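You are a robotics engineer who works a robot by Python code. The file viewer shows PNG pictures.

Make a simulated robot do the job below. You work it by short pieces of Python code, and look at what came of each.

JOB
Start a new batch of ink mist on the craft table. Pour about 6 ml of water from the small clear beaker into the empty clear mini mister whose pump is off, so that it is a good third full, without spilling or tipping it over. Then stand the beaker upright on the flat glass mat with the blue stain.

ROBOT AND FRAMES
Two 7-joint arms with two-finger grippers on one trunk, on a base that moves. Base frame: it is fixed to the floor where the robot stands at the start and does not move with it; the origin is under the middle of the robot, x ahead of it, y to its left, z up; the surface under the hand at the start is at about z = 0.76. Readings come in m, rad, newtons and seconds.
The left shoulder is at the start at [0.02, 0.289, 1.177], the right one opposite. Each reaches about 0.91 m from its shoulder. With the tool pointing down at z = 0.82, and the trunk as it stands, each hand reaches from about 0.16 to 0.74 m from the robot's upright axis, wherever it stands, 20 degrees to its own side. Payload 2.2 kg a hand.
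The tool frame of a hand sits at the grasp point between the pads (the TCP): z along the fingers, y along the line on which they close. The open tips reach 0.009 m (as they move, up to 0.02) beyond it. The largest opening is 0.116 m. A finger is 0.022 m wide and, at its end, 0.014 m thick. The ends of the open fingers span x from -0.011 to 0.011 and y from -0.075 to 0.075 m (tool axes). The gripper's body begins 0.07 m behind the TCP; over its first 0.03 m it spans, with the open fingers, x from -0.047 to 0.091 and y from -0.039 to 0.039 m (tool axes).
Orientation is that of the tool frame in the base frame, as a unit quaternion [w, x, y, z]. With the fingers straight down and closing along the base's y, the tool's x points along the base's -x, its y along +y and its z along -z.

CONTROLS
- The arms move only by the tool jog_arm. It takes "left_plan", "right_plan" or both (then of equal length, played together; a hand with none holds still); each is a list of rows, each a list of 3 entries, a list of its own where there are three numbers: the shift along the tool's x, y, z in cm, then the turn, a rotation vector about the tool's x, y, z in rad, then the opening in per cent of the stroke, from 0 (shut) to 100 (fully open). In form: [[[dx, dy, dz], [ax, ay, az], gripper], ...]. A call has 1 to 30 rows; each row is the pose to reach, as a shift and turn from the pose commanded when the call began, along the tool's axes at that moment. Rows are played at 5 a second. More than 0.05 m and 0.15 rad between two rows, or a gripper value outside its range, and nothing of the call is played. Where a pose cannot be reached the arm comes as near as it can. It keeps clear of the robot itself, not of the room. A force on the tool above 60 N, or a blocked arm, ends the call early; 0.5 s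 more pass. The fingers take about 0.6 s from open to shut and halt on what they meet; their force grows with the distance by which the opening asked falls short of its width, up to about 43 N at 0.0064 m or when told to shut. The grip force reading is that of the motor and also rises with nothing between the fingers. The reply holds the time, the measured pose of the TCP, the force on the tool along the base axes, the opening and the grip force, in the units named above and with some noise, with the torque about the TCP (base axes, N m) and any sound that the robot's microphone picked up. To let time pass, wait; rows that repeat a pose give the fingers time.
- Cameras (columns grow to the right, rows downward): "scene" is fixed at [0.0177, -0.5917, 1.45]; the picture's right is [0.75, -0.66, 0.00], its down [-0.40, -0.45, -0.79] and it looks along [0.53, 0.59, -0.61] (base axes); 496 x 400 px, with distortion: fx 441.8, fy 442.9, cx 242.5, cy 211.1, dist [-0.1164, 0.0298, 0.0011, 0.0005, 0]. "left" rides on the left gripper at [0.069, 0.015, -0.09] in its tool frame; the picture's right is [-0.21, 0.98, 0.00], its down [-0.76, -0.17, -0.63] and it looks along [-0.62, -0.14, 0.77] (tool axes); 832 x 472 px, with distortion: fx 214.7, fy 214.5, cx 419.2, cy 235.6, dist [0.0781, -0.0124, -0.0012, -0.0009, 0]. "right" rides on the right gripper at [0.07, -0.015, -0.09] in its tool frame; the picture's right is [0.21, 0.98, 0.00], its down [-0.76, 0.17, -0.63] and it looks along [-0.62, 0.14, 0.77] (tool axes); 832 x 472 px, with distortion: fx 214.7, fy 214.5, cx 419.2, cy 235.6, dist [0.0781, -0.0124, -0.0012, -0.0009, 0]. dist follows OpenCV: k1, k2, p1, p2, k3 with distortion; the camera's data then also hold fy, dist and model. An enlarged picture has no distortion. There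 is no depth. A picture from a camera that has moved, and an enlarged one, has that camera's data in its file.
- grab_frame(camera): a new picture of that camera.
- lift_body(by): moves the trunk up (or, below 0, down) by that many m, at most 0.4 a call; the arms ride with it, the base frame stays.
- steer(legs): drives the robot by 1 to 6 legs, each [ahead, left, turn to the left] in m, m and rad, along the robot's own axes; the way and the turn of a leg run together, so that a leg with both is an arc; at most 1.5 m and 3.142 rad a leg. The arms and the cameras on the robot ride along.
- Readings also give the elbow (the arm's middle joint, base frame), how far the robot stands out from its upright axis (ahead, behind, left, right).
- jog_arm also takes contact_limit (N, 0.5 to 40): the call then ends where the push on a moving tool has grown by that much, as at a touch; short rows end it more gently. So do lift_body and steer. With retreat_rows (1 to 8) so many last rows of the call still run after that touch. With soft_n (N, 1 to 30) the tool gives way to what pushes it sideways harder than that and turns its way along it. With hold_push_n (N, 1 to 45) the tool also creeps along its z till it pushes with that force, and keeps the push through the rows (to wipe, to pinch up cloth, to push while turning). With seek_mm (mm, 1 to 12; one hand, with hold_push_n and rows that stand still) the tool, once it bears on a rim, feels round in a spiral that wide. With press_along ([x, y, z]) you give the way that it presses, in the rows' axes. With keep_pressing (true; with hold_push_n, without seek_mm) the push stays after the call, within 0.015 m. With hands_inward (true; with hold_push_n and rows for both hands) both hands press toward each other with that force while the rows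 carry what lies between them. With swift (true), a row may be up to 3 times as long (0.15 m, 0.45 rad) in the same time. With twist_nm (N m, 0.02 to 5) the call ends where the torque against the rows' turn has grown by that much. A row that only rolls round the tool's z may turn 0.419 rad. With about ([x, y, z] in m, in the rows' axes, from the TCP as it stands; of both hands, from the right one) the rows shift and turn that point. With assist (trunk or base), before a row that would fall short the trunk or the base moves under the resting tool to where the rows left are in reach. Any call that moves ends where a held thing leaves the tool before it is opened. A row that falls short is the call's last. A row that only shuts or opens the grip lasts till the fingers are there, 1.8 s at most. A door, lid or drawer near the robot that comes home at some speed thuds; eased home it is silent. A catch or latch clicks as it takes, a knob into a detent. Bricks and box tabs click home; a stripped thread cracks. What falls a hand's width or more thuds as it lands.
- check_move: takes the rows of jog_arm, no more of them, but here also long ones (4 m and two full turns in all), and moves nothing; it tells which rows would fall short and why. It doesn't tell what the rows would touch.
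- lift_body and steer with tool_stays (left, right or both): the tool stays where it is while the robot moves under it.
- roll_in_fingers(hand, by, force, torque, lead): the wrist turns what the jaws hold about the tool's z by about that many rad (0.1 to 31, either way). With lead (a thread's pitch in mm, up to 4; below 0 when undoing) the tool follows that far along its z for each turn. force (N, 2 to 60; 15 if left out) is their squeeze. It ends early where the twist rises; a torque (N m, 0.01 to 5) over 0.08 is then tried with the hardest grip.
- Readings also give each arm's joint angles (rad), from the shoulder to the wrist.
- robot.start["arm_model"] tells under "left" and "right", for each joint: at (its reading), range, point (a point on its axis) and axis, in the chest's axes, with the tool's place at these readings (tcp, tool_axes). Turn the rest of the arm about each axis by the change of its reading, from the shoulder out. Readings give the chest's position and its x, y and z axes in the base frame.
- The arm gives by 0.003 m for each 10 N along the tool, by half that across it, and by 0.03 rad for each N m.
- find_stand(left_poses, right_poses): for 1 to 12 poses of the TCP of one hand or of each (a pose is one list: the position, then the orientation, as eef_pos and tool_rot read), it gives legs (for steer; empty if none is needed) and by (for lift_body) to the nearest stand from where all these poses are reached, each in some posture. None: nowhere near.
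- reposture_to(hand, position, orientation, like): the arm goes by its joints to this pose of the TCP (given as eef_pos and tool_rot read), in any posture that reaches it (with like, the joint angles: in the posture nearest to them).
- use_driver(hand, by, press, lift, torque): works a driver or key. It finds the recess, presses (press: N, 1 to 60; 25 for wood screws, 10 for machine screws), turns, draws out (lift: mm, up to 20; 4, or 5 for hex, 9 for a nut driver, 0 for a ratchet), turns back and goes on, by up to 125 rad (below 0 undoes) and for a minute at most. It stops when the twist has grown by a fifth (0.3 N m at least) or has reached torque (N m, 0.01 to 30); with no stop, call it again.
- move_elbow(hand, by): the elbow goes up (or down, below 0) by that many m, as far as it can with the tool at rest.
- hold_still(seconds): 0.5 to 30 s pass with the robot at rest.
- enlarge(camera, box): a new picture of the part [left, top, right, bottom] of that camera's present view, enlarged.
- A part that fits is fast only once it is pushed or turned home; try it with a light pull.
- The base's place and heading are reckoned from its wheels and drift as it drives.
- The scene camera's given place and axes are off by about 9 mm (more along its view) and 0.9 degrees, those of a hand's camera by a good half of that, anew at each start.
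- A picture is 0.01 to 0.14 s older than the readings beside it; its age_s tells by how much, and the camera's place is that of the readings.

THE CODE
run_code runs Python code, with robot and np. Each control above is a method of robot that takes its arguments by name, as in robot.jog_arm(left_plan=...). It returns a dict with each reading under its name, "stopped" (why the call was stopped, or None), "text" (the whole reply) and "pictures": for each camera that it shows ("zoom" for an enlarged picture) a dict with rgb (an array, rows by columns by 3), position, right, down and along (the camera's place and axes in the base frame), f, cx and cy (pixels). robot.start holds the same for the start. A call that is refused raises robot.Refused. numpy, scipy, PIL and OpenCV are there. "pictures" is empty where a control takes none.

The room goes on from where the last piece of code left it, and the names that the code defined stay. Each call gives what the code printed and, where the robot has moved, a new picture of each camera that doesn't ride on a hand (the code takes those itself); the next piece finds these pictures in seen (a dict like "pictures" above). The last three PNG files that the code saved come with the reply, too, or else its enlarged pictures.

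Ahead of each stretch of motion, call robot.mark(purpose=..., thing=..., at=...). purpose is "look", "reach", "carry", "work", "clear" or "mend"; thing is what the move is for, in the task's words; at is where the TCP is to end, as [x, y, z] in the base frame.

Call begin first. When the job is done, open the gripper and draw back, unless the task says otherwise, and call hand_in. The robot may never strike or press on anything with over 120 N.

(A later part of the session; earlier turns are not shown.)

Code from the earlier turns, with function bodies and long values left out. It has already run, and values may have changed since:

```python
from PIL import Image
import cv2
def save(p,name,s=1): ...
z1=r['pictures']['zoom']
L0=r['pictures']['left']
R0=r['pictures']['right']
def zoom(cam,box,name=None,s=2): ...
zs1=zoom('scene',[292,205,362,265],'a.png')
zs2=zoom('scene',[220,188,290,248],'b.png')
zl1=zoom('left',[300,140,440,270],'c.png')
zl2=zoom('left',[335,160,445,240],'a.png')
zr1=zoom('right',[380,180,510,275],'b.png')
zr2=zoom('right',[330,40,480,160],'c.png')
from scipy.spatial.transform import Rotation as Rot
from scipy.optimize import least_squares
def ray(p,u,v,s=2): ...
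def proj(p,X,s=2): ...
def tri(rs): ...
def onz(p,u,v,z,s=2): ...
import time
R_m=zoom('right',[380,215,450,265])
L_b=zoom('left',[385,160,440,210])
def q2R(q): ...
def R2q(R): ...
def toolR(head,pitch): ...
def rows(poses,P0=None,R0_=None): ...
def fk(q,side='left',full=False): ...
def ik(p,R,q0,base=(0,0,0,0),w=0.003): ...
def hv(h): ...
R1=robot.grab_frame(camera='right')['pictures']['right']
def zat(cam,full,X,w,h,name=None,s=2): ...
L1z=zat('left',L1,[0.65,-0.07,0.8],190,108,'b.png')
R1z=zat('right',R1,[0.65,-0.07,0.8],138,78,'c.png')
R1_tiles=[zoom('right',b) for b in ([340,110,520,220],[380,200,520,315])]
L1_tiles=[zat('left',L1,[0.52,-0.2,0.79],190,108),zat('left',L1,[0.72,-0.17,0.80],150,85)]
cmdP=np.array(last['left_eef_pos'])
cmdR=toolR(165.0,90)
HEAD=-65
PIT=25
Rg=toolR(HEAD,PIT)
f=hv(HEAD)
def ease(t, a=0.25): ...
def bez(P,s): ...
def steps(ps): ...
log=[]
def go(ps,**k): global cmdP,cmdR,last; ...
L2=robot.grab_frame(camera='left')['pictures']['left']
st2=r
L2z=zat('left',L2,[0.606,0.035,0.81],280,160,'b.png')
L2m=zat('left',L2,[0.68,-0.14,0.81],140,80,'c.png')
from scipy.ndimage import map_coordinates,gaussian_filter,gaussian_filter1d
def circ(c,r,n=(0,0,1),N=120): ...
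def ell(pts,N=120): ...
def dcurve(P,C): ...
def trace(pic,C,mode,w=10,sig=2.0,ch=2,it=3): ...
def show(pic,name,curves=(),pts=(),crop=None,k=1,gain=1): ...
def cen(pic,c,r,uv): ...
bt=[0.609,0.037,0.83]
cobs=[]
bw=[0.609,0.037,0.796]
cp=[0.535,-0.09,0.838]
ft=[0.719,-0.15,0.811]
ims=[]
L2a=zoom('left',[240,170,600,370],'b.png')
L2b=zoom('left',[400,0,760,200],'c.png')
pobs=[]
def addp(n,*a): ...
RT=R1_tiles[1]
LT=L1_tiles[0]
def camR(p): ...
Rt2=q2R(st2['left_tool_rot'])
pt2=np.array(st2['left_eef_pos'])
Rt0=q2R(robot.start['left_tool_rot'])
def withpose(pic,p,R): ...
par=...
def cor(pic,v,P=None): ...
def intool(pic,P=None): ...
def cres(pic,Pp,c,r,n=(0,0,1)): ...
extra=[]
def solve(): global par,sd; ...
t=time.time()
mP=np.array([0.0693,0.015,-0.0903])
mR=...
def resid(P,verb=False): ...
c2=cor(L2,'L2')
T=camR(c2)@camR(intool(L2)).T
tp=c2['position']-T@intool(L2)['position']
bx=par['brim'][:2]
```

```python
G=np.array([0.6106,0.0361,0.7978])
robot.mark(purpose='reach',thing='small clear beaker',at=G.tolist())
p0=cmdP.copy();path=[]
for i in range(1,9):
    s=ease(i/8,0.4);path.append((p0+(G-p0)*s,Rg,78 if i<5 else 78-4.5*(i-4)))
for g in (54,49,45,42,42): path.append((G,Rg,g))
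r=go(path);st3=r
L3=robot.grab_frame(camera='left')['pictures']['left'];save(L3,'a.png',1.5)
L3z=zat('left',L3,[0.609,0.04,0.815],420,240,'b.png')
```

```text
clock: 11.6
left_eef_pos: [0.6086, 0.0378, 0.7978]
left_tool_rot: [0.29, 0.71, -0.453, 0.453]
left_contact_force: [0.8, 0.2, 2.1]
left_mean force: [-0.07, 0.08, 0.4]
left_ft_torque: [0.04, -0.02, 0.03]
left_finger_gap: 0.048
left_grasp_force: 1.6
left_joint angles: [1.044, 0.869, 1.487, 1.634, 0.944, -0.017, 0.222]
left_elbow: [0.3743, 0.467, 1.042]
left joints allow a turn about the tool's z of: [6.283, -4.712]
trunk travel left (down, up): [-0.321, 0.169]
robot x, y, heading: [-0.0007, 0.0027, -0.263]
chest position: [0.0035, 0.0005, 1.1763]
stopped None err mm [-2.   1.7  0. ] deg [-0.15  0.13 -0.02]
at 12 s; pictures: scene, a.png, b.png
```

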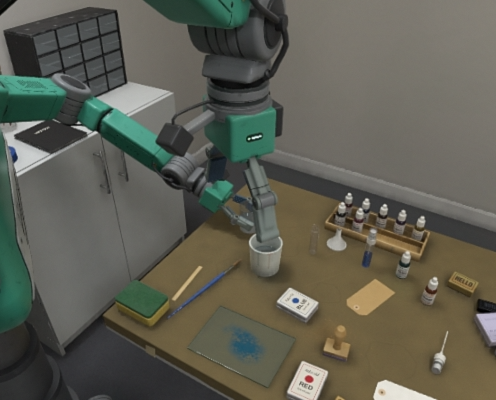

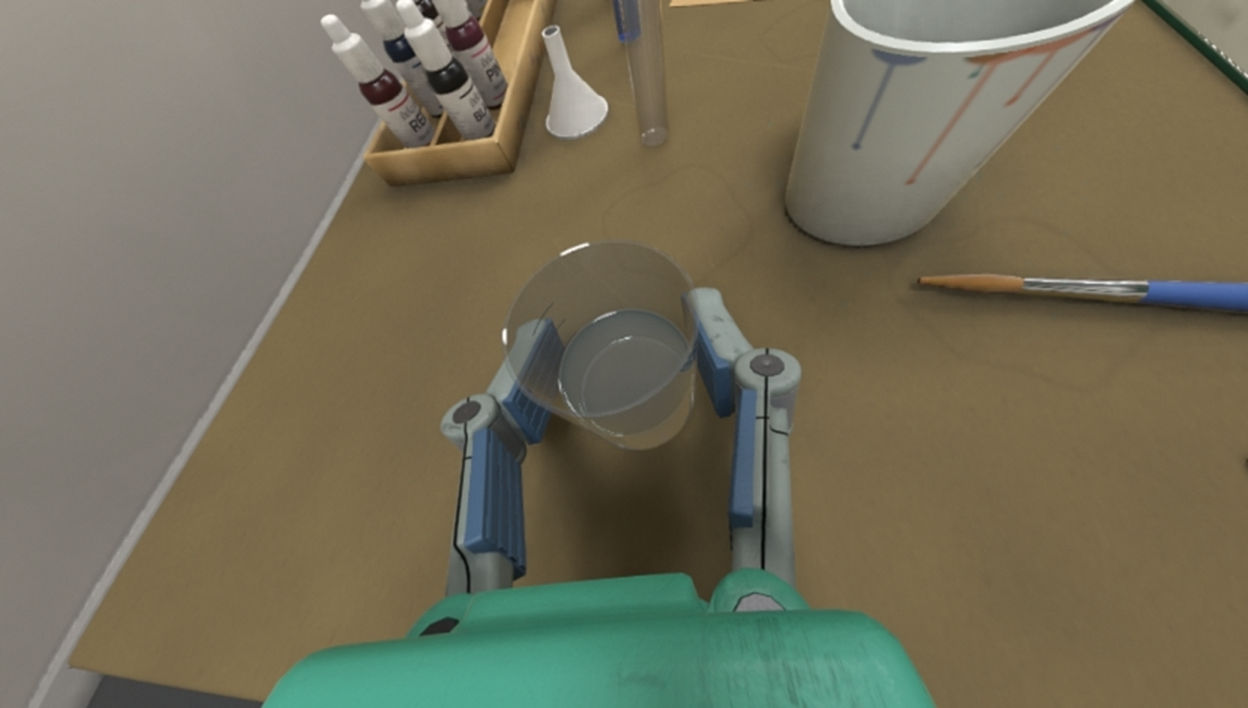

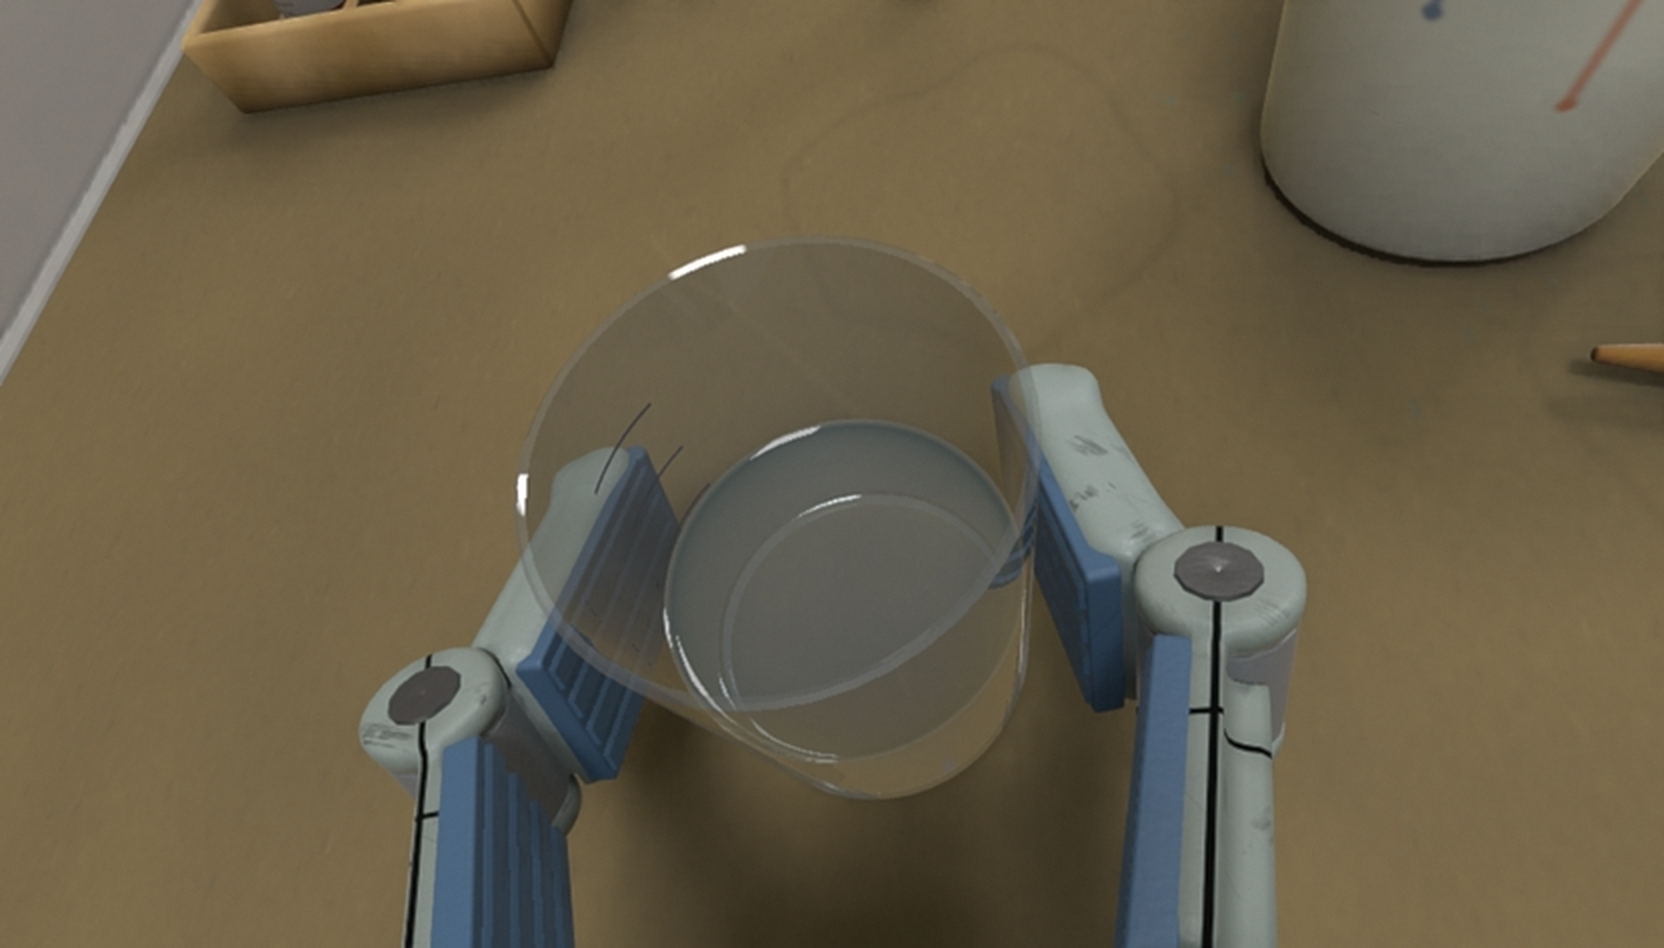

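```python
C=ell([(707,261),(810,240),(930,263),(1020,360),(1034,460),(990,580),(900,662),(740,708),(620,675),(540,590),(523,493),(570,372)])
P3=trace(L3z,C,'ridge',7,2.5)
def fitrim(pic,Pp,c0,n0,rad=0.0263):
    cam=intool(pic);n0=np.array(n0,float)
    def rs(x): return cres(cam,Pp,x[:3],rad,n0+[0,x[3],x[4]])
    s=least_squares(rs,np.r_[c0,0,0],x_scale=0.001,loss='soft_l1');n=n0+[0,s.x[3],s.x[4]]
    return s.x[:3],n/np.linalg.norm(n),np.sqrt((s.fun**2).mean())
up_t=Rg.T@[0,0,1.]
print(fitrim(L3z,P3,0.031*up_t,up_t),up_t)
GR=38
r=go([(G,Rg,GR)]*3);st3b=r
L3y=zat('left',L3,[0.609,0.04,0.815],420,240,'b.png')
P3b=trace(L3y,ell(P3),'ridge',14,2.5)
print(fitrim(L3y,P3b,0.031*up_t,up_t))
```

```text
(array([ 0.026 ,  0.0002, -0.0135]), array([ 0.8994,  0.0139, -0.437 ]), np.float64(0.3903404350640872)) [ 0.9063  0.     -0.4226]
clock: 12.8
left_eef_pos: [0.6086, 0.0377, 0.7979]
left_tool_rot: [0.286, 0.712, -0.452, 0.455]
left_contact_force: [0.9, 0.1, 1.2]
left_mean force: [0.47, 0.07, 0.33]
left_ft_torque: [0.0, 0.0, 0.0]
left_finger_gap: 0.0471
left_grasp_force: 24.6
left_joint angles: [1.009, 0.871, 1.536, 1.641, 0.935, 0.01, 0.209]
left_elbow: [0.3734, 0.4668, 1.0385]
left joints allow a turn about the tool's z of: [6.283, -4.712]
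trunk travel left (down, up): [-0.321, 0.169]
robot x, y, heading: [-0.0007, 0.0027, -0.263]
chest position: [0.0037, 0.0005, 1.1762]
stopped None err mm [-2.   1.6  0.1] deg [0.4  0.01 0.07]
(array([ 0.0261,  0.0002, -0.0136]), array([ 0.8981,  0.0123, -0.4395]), np.float64(0.4259274158250247))
at 13 s; pictures: scene, b.png
```

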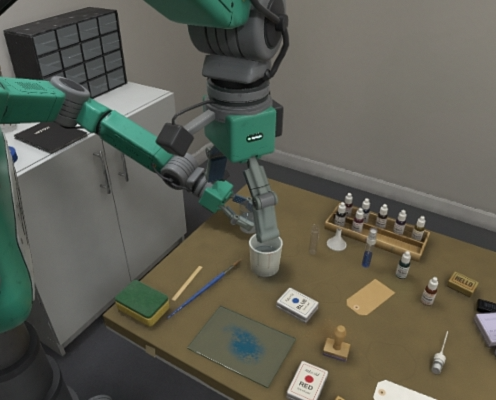

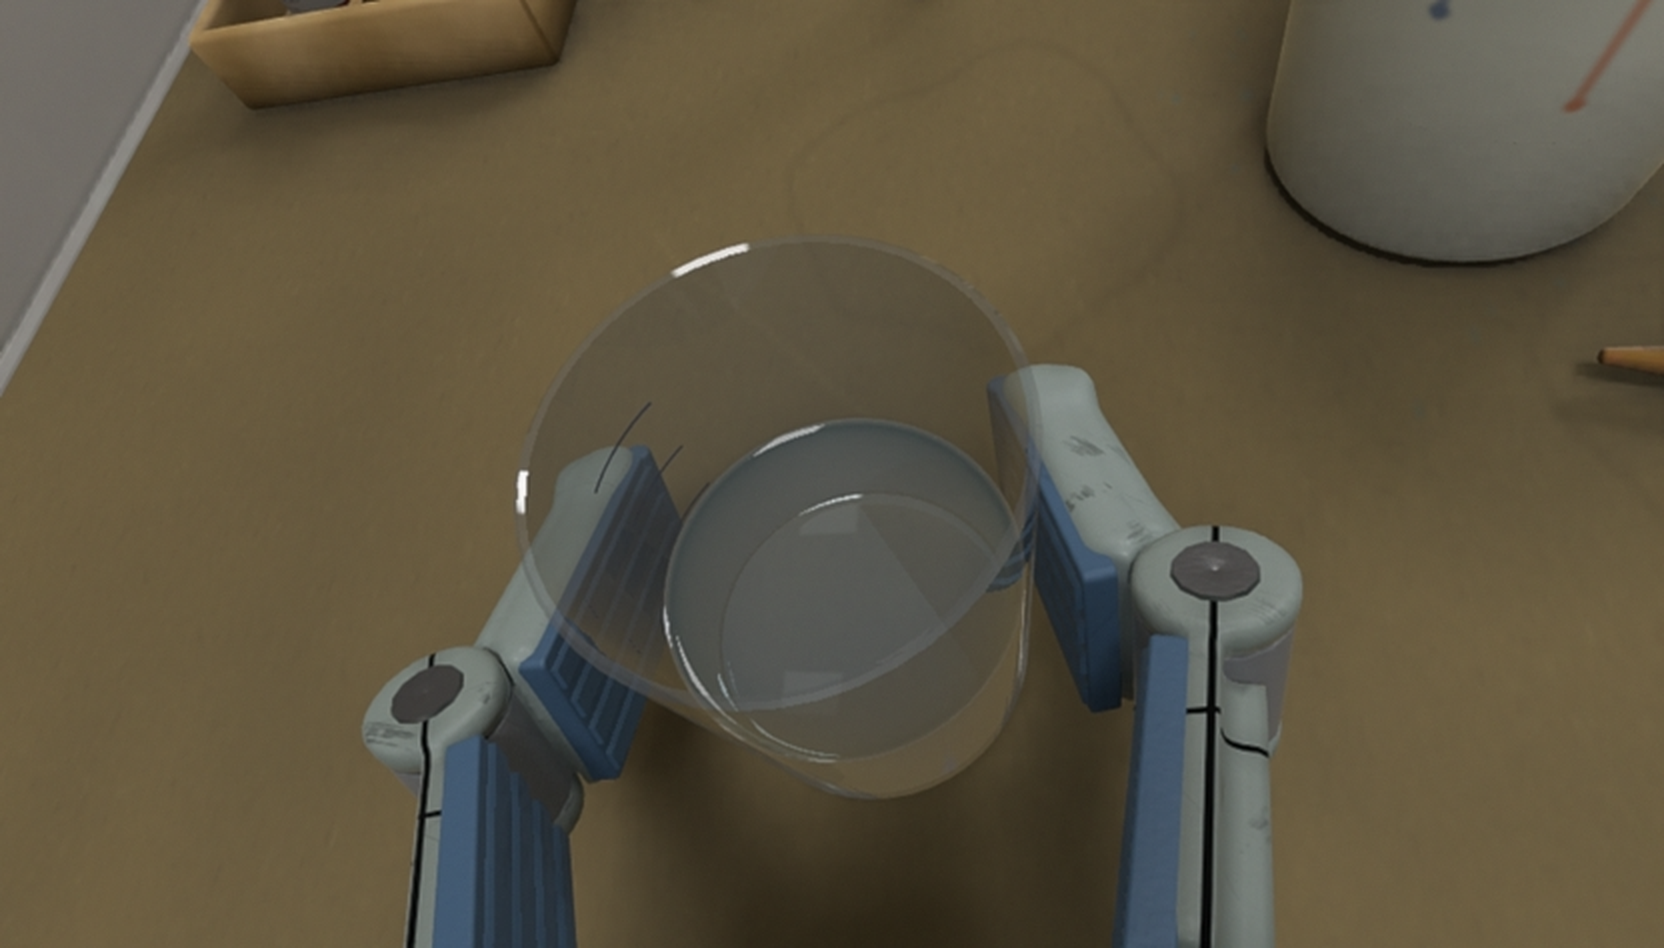

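```python
def cap(th,head=0,H=0.0645,r0=0.0242,r1=0.02585):
    z=np.linspace(0,H,2000);r=r0+(r1-r0)*z/H;t=np.radians(th)
    x0=np.clip((r1-((H-z)*np.cos(t)+head)/np.sin(t))/r,-1,1)
    return 1e6*np.mean(r*r*(np.arccos(x0)-x0*np.sqrt(1-x0*x0)))*H
V0=1e6*np.pi*0.0246**2*0.0295;print(V0,[(t,round(cap(t),1),round(cap(t,0.001),1)) for t in range(50,63,2)])
L3f=zat('left',L3,[0.70,-0.14,0.78],210,120)
L3g=zoom('left',[480,0,830,215])
rim_t=np.array([0.0261,0.0002,-0.0136]);ax_t=up_t.copy();RR=0.0263
def lip_t(R):
    d=R.T@[0,0,-1.];d=d-ax_t*(d@ax_t)
    if np.linalg.norm(d)<0.05: d=Rg.T@f
    return rim_t+RR*d/np.linalg.norm(d)
off=np.array([-0.0017,0.0018,0.0008]) # actual minus commanded
def pose_lip(L,th,head=None):
    R=toolR(HEAD if head is None else head,PIT+th);return (np.array(L)-R@lip_t(R)-off,R,GR)
def cloud():
    bk=np.vstack([circ(rim_t-ax_t*d,0.0268-0.025*d,ax_t,48) for d in np.linspace(0,0.0665,34)])
    box=lambda a,b:np.stack(np.meshgrid(*[np.linspace(a[i],b[i],6) for i in range(3)]),-1).reshape(-1,3)
    hd=np.vstack([box((-.011,.022,-.02),(.011,.04,.02)),box((-.011,-.04,-.02),(.011,-.022,.02)),box((-.013,-.05,-.07),(.013,.05,-.015)),box((-.047,-.039,-.1),(.091,.039,-.07)),box((-.055,-.055,-.25),(.055,.055,-.1))])
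    return bk,hd
obst={'cup':(0.5353,-0.088,0.037,0.837),'mister':(0.6533,-0.128,0.0095,0.841),'funnel':(0.719,-0.148,0.023,0.808),'blue':(0.71,-0.24,0.012,0.88),'pad':(0.4995,-0.212,0.05,0.785),'stamp':(0.472,-0.338,0.03,0.835),'red':(0.384,-0.348,0.05,0.79),'sponge':(0.272,-0.008,0.058,0.797),'bottles':(0.785,-0.125,0.04,0.84)}
def clear(ps,held=True):
    bk,hd=cloud();o={}
    for p,R,g in ps:
        for nm,X in (('bk',bk),('hd',hd))[0 if held else 1:]:
            W=X@R.T+p+off;o[nm+'-table']=min(o.get(nm+'-table',9),W[:,2].min()-0.7625)
            for k,(x,y,rr,zt) in obst.items():
                d=np.hypot(np.maximum(np.hypot(W[:,0]-x,W[:,1]-y)-rr,0),np.maximum(W[:,2]-zt,0)).min();o[nm+'-'+k]=min(o.get(nm+'-'+k,9),d)
    return {k:round(float(v)*1000,1) for k,v in o.items() if v<0.06}
Mt=par['mtop'].copy()
pe,Re,_=pose_lip(Mt-0.010*f+[0,0,0.020],40)
N=20;path=[];p0=cmdP.copy()
for i in range(1,N+1):
    s=ease(i/N,0.4);k=np.clip((s-0.2)/0.8,0,1);k=k*k*(2-k)
    path.append((bez([p0,p0+[0,0,0.06],pe-0.06*f+[0,0,0.005],pe],s),toolR(HEAD,PIT+40*k),GR))
print(pe,steps(path),clear(path));ck=robot.check_move(left_plan=rows(path))['text'];print(ck)
if 'every row' in ck and min(v for k,v in clear(path).items() if k!='bk-table')>8:
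    robot.mark(purpose='carry',thing='small clear beaker, to the empty mini mister',at=pe.tolist())
    r=go(path);st4=r
    L4=robot.grab_frame(camera='left')['pictures']['left'];save(L4,'a.png',1.5)
    L4z=zoom('left',[290,110,540,310],'b.png')
    S4=zoom('scene',[270,195,350,260],'c.png',2)
```

```text
56.08440320226877 [(50, np.float64(65.1), np.float64(68.2)), (52, np.float64(60.8), np.float64(64.0)), (54, np.float64(56.1), np.float64(59.4)), (56, np.float64(51.4), np.float64(54.7)), (58, np.float64(46.8), np.float64(50.0)), (60, np.float64(42.3), np.float64(45.4)), (62, np.float64(37.9), np.float64(41.0))]
[ 0.6349 -0.0862  0.8537] [0.014  0.0953] {'bk-table': -0.8, 'bk-cup': 28.3, 'bk-mister': 13.1, 'hd-table': 17.9, 'hd-cup': 16.2, 'hd-mister': 27.3}
every row is in reach
clock: 17.9
left_eef_pos: [0.6342, -0.0839, 0.8541]
left_tool_rot: [0.116, 0.824, -0.524, 0.18]
left_contact_force: [0.7, -0.4, -0.4]
left_ft_torque: [-0.01, 0.0, -0.01]
left_finger_gap: 0.0471
left_grasp_force: 24.4
left_joint angles: [1.442, 0.396, 1.401, 1.347, 1.449, 0.901, 0.12]
left_elbow: [0.4559, 0.2952, 1.1269]
left joints allow a turn about the tool's z of: [2.967, -2.967]
trunk travel left (down, up): [-0.321, 0.169]
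robot x, y, heading: [-0.0007, 0.0026, -0.263]
chest position: [0.0051, -0.002, 1.1768]
stopped None err mm [-0.7  2.3  0.4] deg [-0.11 -0.26 -0.12]
at 19 s; pictures: scene, a.png, b.png, c.png
```

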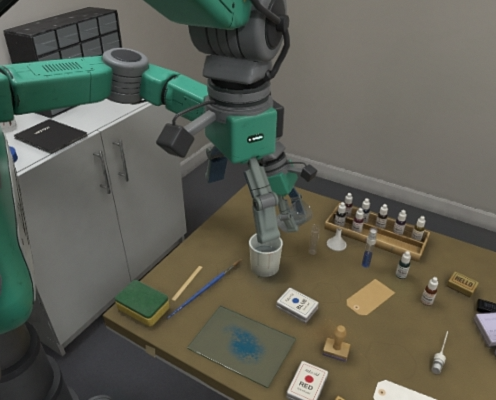

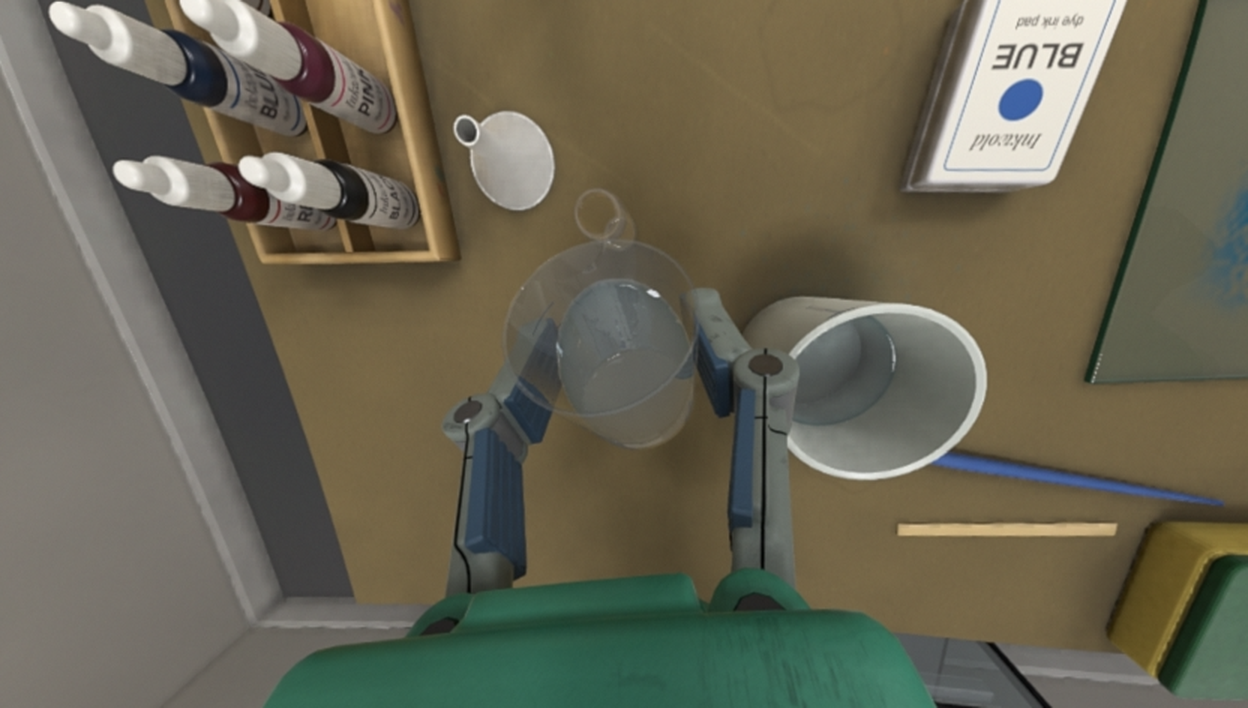

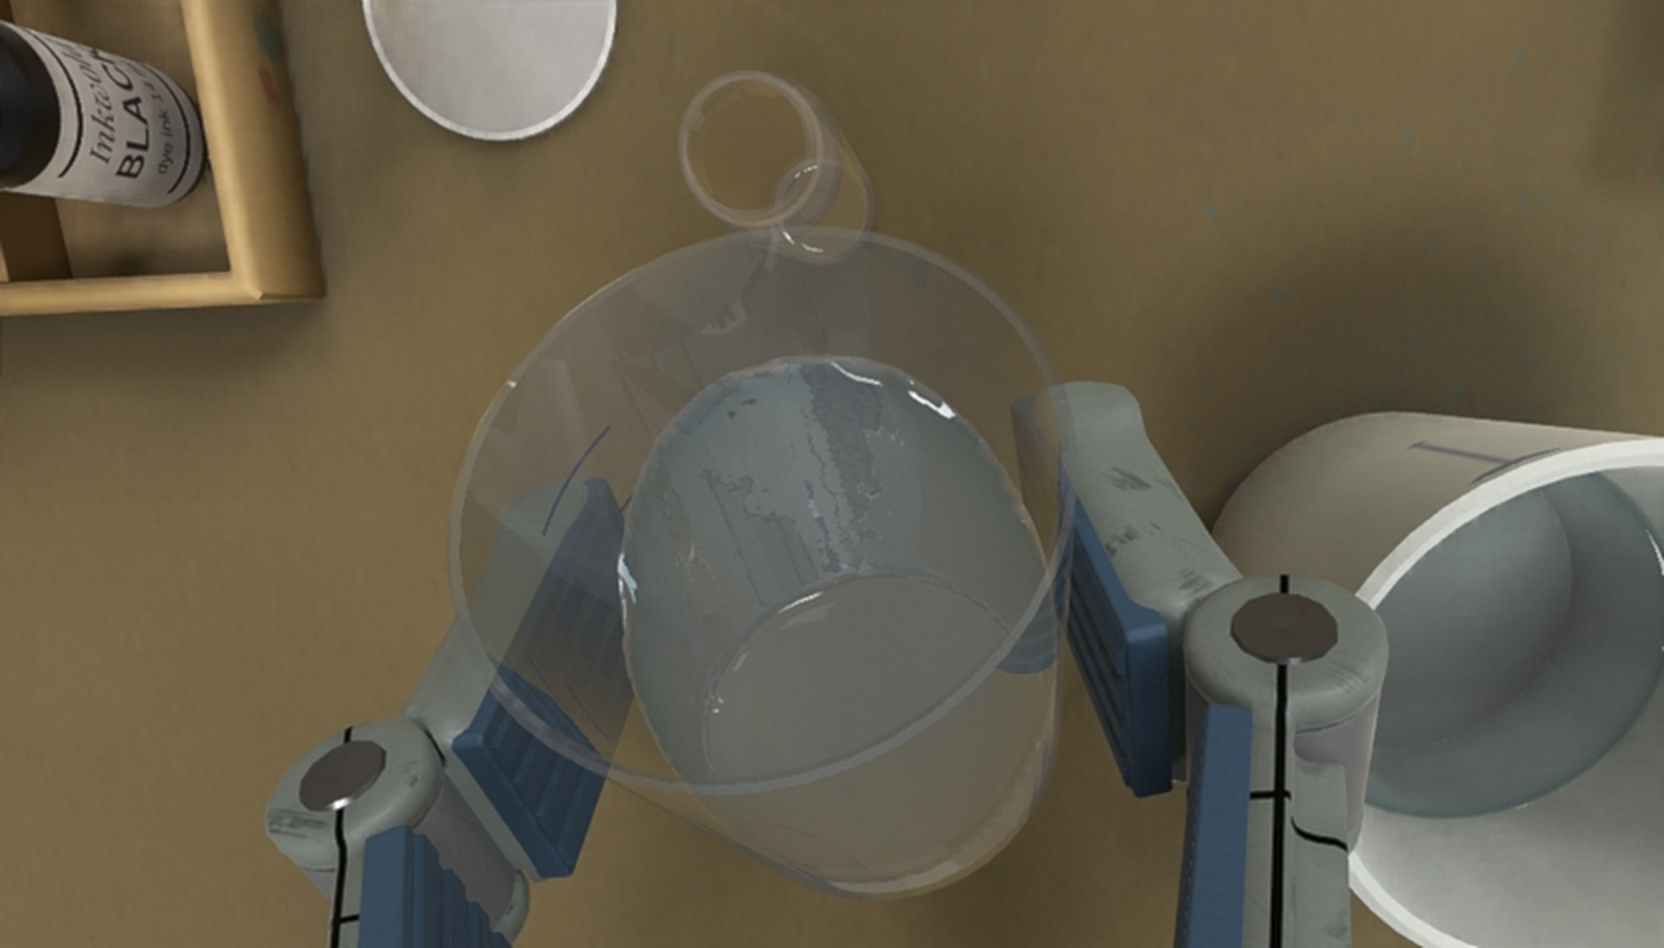

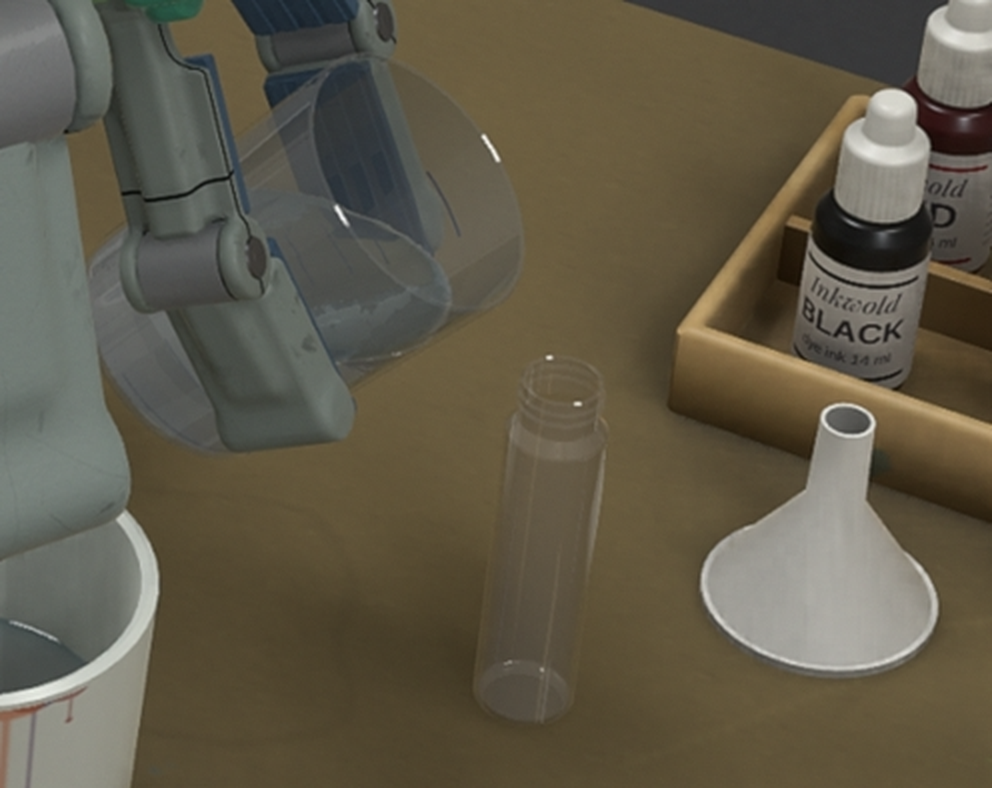

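```python
L4m=zoom('left',[290,65,450,185],'a.png')
L4c=zoom('left',[500,20,760,340])
R4=zat('right',R1,[0.645,-0.112,0.84],80,66,'b.png')
print(R4['position'],R1['position'],L4m['position'],L4['position'],L4z['position'],L4c['position'])
def same(pic,ref): return withpose(pic,ref['position'],camR(ref))
R4=same(R4,R1)
par['vL4']=np.zeros(6)
def toolpose(pic,v,P=None):
    c=cor(pic,v,P);it=intool(pic,P);T=camR(c)@camR(it).T;return c['position']-T@it['position'],T
tp,T=toolpose(L4m,'L4')
cv=lambda pic,v:[proj(cor(pic,v),X) for X in (circ(tp+T@rim_t,RR,T@ax_t),circ(par['mtop'][:3],0.0072,N=40),circ(par['ftip'][:3],par['ftip'][3],N=30),circ(par['cup'][:3],par['cup'][3]))]
_=show(L4c,'c.png',cv(L4c,'L4'),[proj(cor(L4c,'L4'),par[k])[0] for k in ('dot','mat1')])
_=show(L4m,'a.png',cv(L4m,'L4'),gain=1.2);_=show(R4,'b.png',cv(R4,'R1'),gain=1.2)
```

```text
[ 0.2254 -0.2689  1.2445] [ 0.2253 -0.2688  1.2445] [ 0.6308 -0.1138  0.9644] [ 0.6308 -0.1138  0.9644] [ 0.6308 -0.1138  0.9644] [ 0.6308 -0.1138  0.9644]
at 19 s; pictures: c.png, a.png, b.png
```

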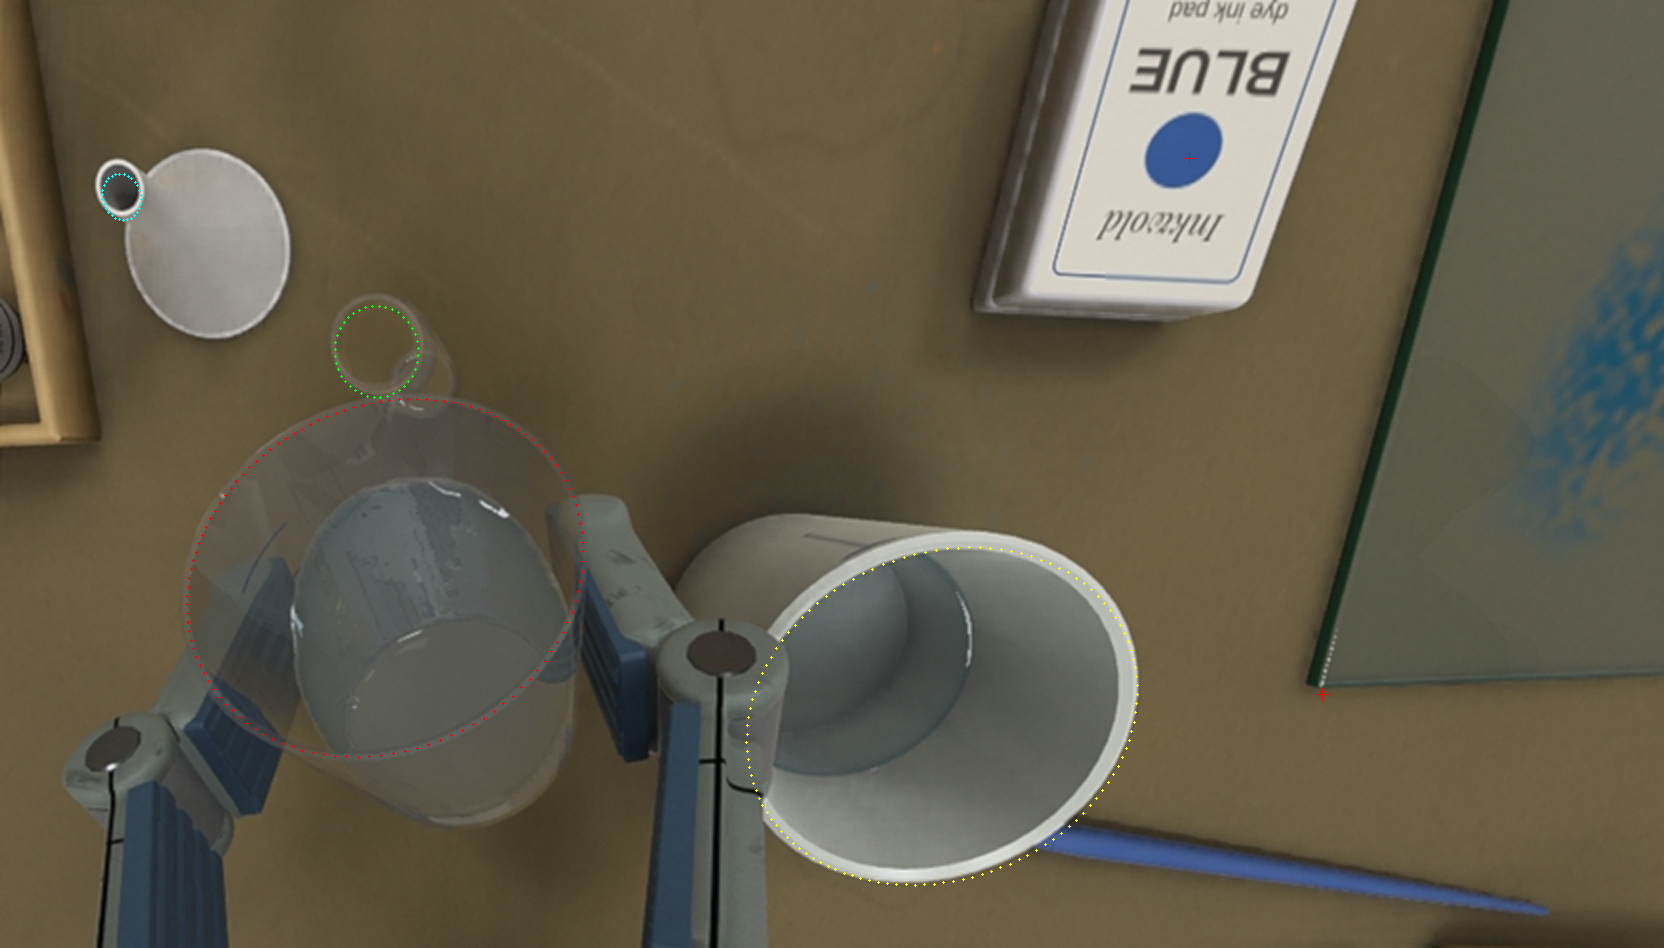

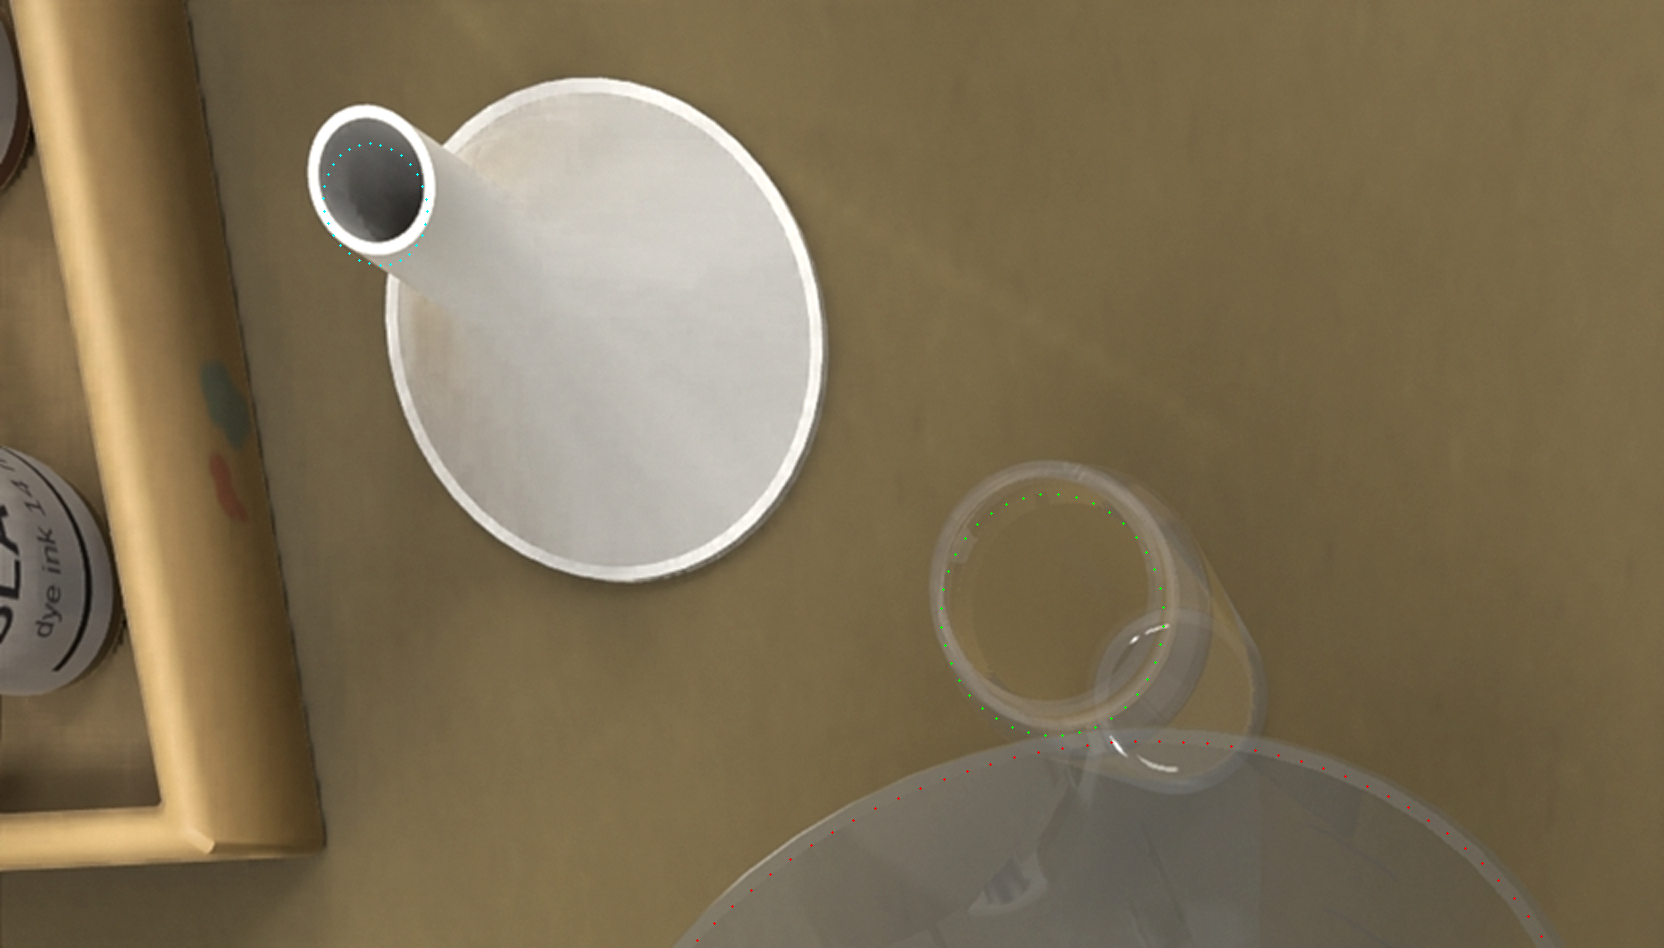

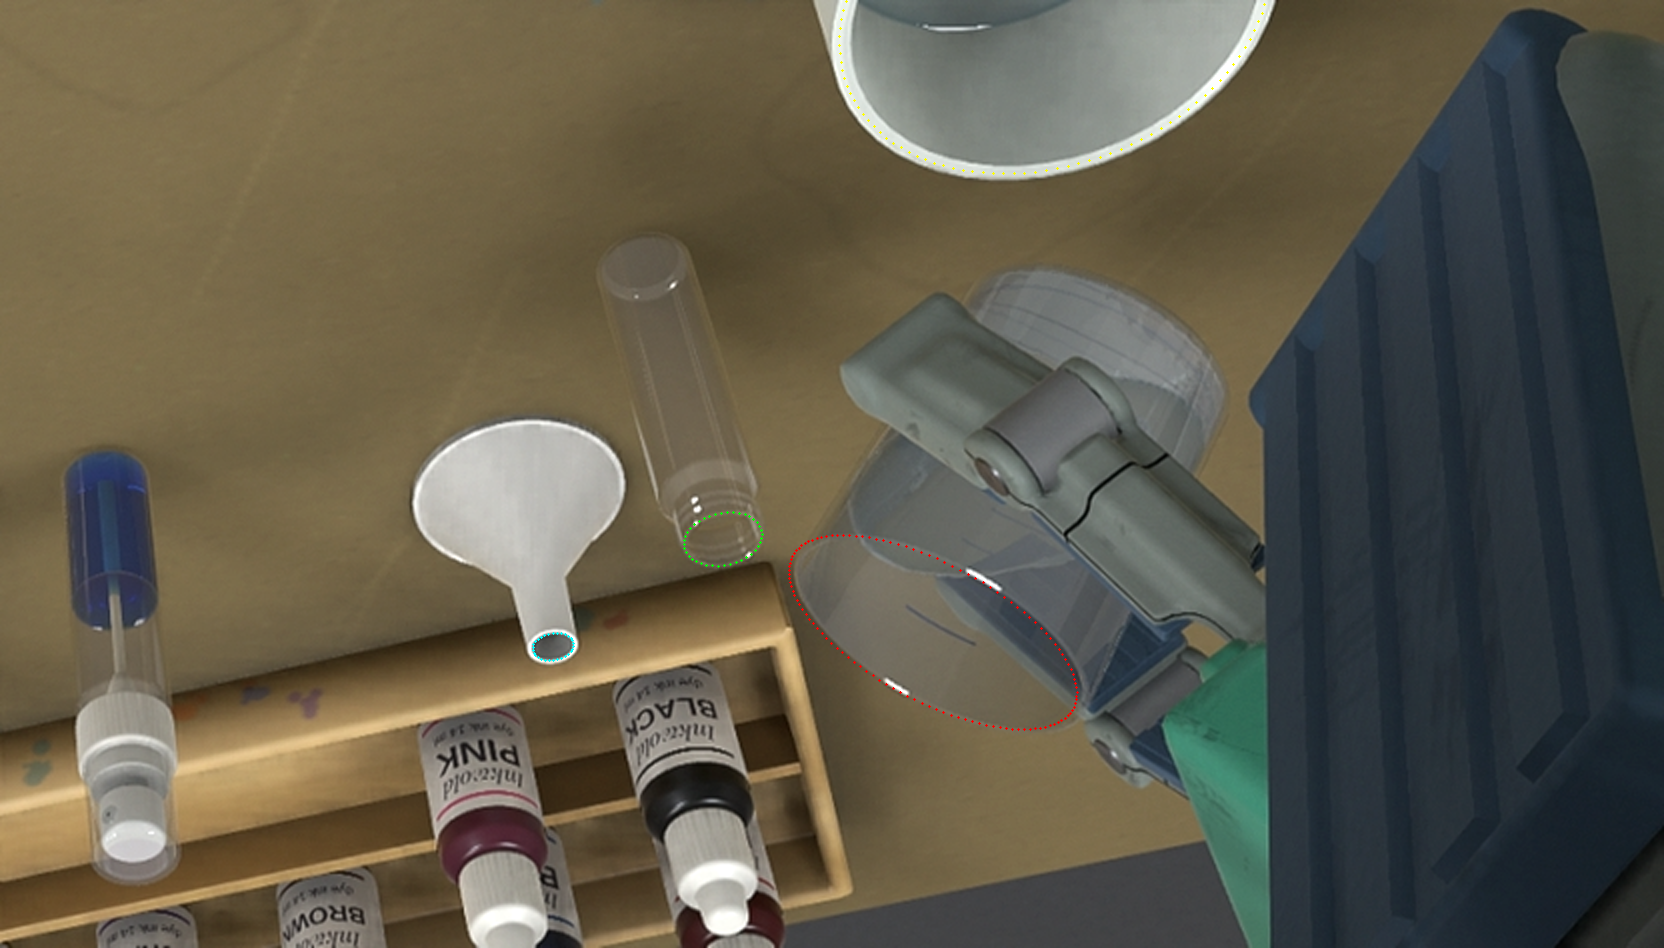

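```python
addp('dot',('L4',L4c,1184,150));addp('mat1',('L4',L4c,1320,685));addp('mtop',('L4',L4m,1053,594));addp('mbot',('L4',L4m,1181,700));addp('tray',('L4',L4m,210,847))
cobs.append(('ftip','L4',L4m,trace(L4m,cen(L4m,par['ftip'][:3],0.0042,(371,180)),'in',6,1.5)))
Pc=trace(L4c,cv(L4c,'L4')[3]+[-6,-8],'ridge',8,5.0);Pc=Pc[Pc[:,0]>800];cobs.append(('cup','L4',L4c,Pc))
hobs=[('L4',L4z,trace(L4z,cv(L4z,'L4')[0],'ridge',8,2.5)),('R1',R4,trace(R4,cv(R4,'R1')[0],'ridge',6,1.5)),('S',S4,trace(S4,cv(S4,'S')[0],'ridge',6,1.5))]
par['hrim']=np.r_[rim_t,0,0]
def ex1(P,verb):
    tp,T=toolpose(L4z,'L4',P);n=up_t+[0,P['hrim'][3],P['hrim'][4]];o=[P['hrim'][3:]/0.02]
    for v,pic,Pp in hobs:
        e=cres(cor(pic,v,P),Pp[::5],tp+T@P['hrim'][:3],P['brim'][3],T@n)/2;o.append(e)
        if verb:print('held',v,len(Pp),np.sqrt((e**2).mean()).round(2))
    return np.concatenate(o)
extra=[ex1];solve()
rim_t=par['hrim'][:3].copy();ax_t=up_t+[0,*par['hrim'][3:]];ax_t/=np.linalg.norm(ax_t);RR=par['brim'][3];Mt=par['mtop'].copy()
lf=np.cross([0,0,1.],f);FLU=np.stack([f,lf,[0,0,1.]])
tp,T=toolpose(L4z,'L4');print('off',tp-cmdP,np.degrees(Rot.from_matrix(cmdR.T@T).as_rotvec()),'tilt',np.degrees(np.arccos((T@ax_t)[2])),'lip rel mouth (f,l,u) mm',1000*FLU@(tp+T@lip_t(T)-Mt))
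_=show(S4,'a.png',cv(S4,'S')+[hobs[2][2]],proj(cor(S4,'S'),tp+T@lip_t(T)),crop=(250,0,750,780),k=1.6,gain=1.3)
_=show(L4z,'b.png',cv(L4z,'L4'),proj(cor(L4z,'L4'),tp+T@lip_t(T)),crop=(400,0,1150,500),k=2,gain=1.3)
```

```text
tagA R1 [-1.2 -0.5]
tagA S [-1.  -0.5]
tagB S [ 0.6 -1.3]
brush S [ 0.5 -1.7]
tray L0 [-0.9  1.3]
mbot S [-1.3  0. ]
mtop L0 [-0.2  1.4]
brim L0 0.54; brim S 0.2; brim R0 0.21; brim L1 0.27; brim L2 0.42; bwat L0 0.51; bwat S 0.5; bwat R0 0.52; bwat L2 0.24; cup L0 0.22; cup R0 0.21; cup L1 0.38; cup R1 0.54; cup S 0.33; ftip S 0.26; ftip L0 0.3; ftip R0 0.1; ftip L1 0.44; ftip R1 0.31; ftip L2 0.13; ftip L4 0.24; cup L4 0.55; fing [[1.6, -2.5], [-2.1, -0.7], [0.3, 0.3], [-1.9, 0.7], [-1.6, 0.7], [1.1, -1.7], [-1.8, -0.9], [4.0, 4.6], [-0.1, -0.6], [0.1, 0.5]]
held L4 93 1.24
held R1 91 0.44
held S 92 0.65
cost 82.2160068491149
mL [ 0.0029 -0.0045  0.0017 -0.0085  0.0031  0.0001] [0.3 0.7 1.3 1.3 1.4 2. ]
mR [ 0.0009 -0.001  -0.0004  0.0034  0.004  -0.0002] [1.2 1.2 1.7 2.1 2.2 2.3]
mS [-0.0059  0.0018 -0.0071  0.0191  0.0115  0.0075] [2.2 2.3 2.5 2.1 2.2 1.7]
base [-0.0011 -0.0003 -0.0023] [0.8 1.1 1.7]
brim [0.6093 0.0393 0.8282 0.0263] [0.6 0.7 1.2 0.1]
bwat [0.7935 0.0249] [1.2 0.1]
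cup [ 0.5358 -0.0887  0.8354  0.0346] [0.6 0.6 1.2 0.1]
ftip [ 0.7202 -0.1491  0.8067  0.0043] [0.8 0.8 1.3 0. ]
fing [ 0.0105  0.0488  0.0123 -0.0259  0.0114  0.0529 -0.0321  0.0428] [0.3 0.6 1.2 1.1 1.4 1.2 1.6 0.5]
vL0 [-0.0001 -0.      0.0002 -0.0013  0.0008 -0.0005] [0.6 0.6 0.5 1.5 1.5 1.6]
vR0 [-0.      0.     -0.0002  0.0005 -0.0006  0.0002] [0.6 0.6 0.6 1.6 1.6 1.6]
vL1 [ 0.      0.0003 -0.0001  0.0008  0.0008  0.0009] [0.6 0.6 0.5 1.5 1.5 1.3]
vR1 [-0.0001  0.0001  0.0002  0.      0.0011  0.0001] [0.6 0.6 0.6 1.6 1.6 1.6]
vL2 [-0.     -0.0007 -0.0005  0.0005  0.0002  0.0002] [0.5 0.7 0.6 1.5 1.5 1.4]
tagA [ 0.691  -0.281   0.7614] [0.9 1.  1.4]
brush [ 0.5116 -0.0378  0.767 ] [0.6 0.7 1.3]
mtop [ 0.6539 -0.129   0.84  ] [0.7 0.7 1.2]
hole [ 0.5922 -0.3011  0.7617] [0.8 1.  1.4]
mbot [ 0.6537 -0.1288  0.7632] [0.7 0.7 1.3]
dot [ 0.5    -0.2135  0.7794] [0.7 0.8 1.3]
mat1 [ 0.3872 -0.1093  0.7637] [0.8 0.8 1.3]
tBL [0.7957 0.2092 0.7613] [3.1 1.5 2.6]
tagB [ 0.6872 -0.3346  0.7616] [1.  1.  1.5]
tray [ 0.7454 -0.0905  0.7815] [0.8 0.8 1.3]
mat2 [ 0.4399 -0.2689  0.7646] [0.8 0.9 1.4]
vL4 [ 0.0002  0.0003  0.0003  0.0015  0.0015 -0.0001] [0.6 0.6 0.6 1.7 1.6 1.2]
hrim [ 0.026   0.0001 -0.0131  0.0028 -0.0127] [0.7 0.3 1.3 4.  5.2]
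off [-0.0014  0.002   0.0001] [-0.1238 -0.4244 -0.1473] tilt 39.76587958483229 lip rel mouth (f,l,u) mm [-10.723    0.4691  19.5586]
at 19 s; pictures: a.png, b.png
```

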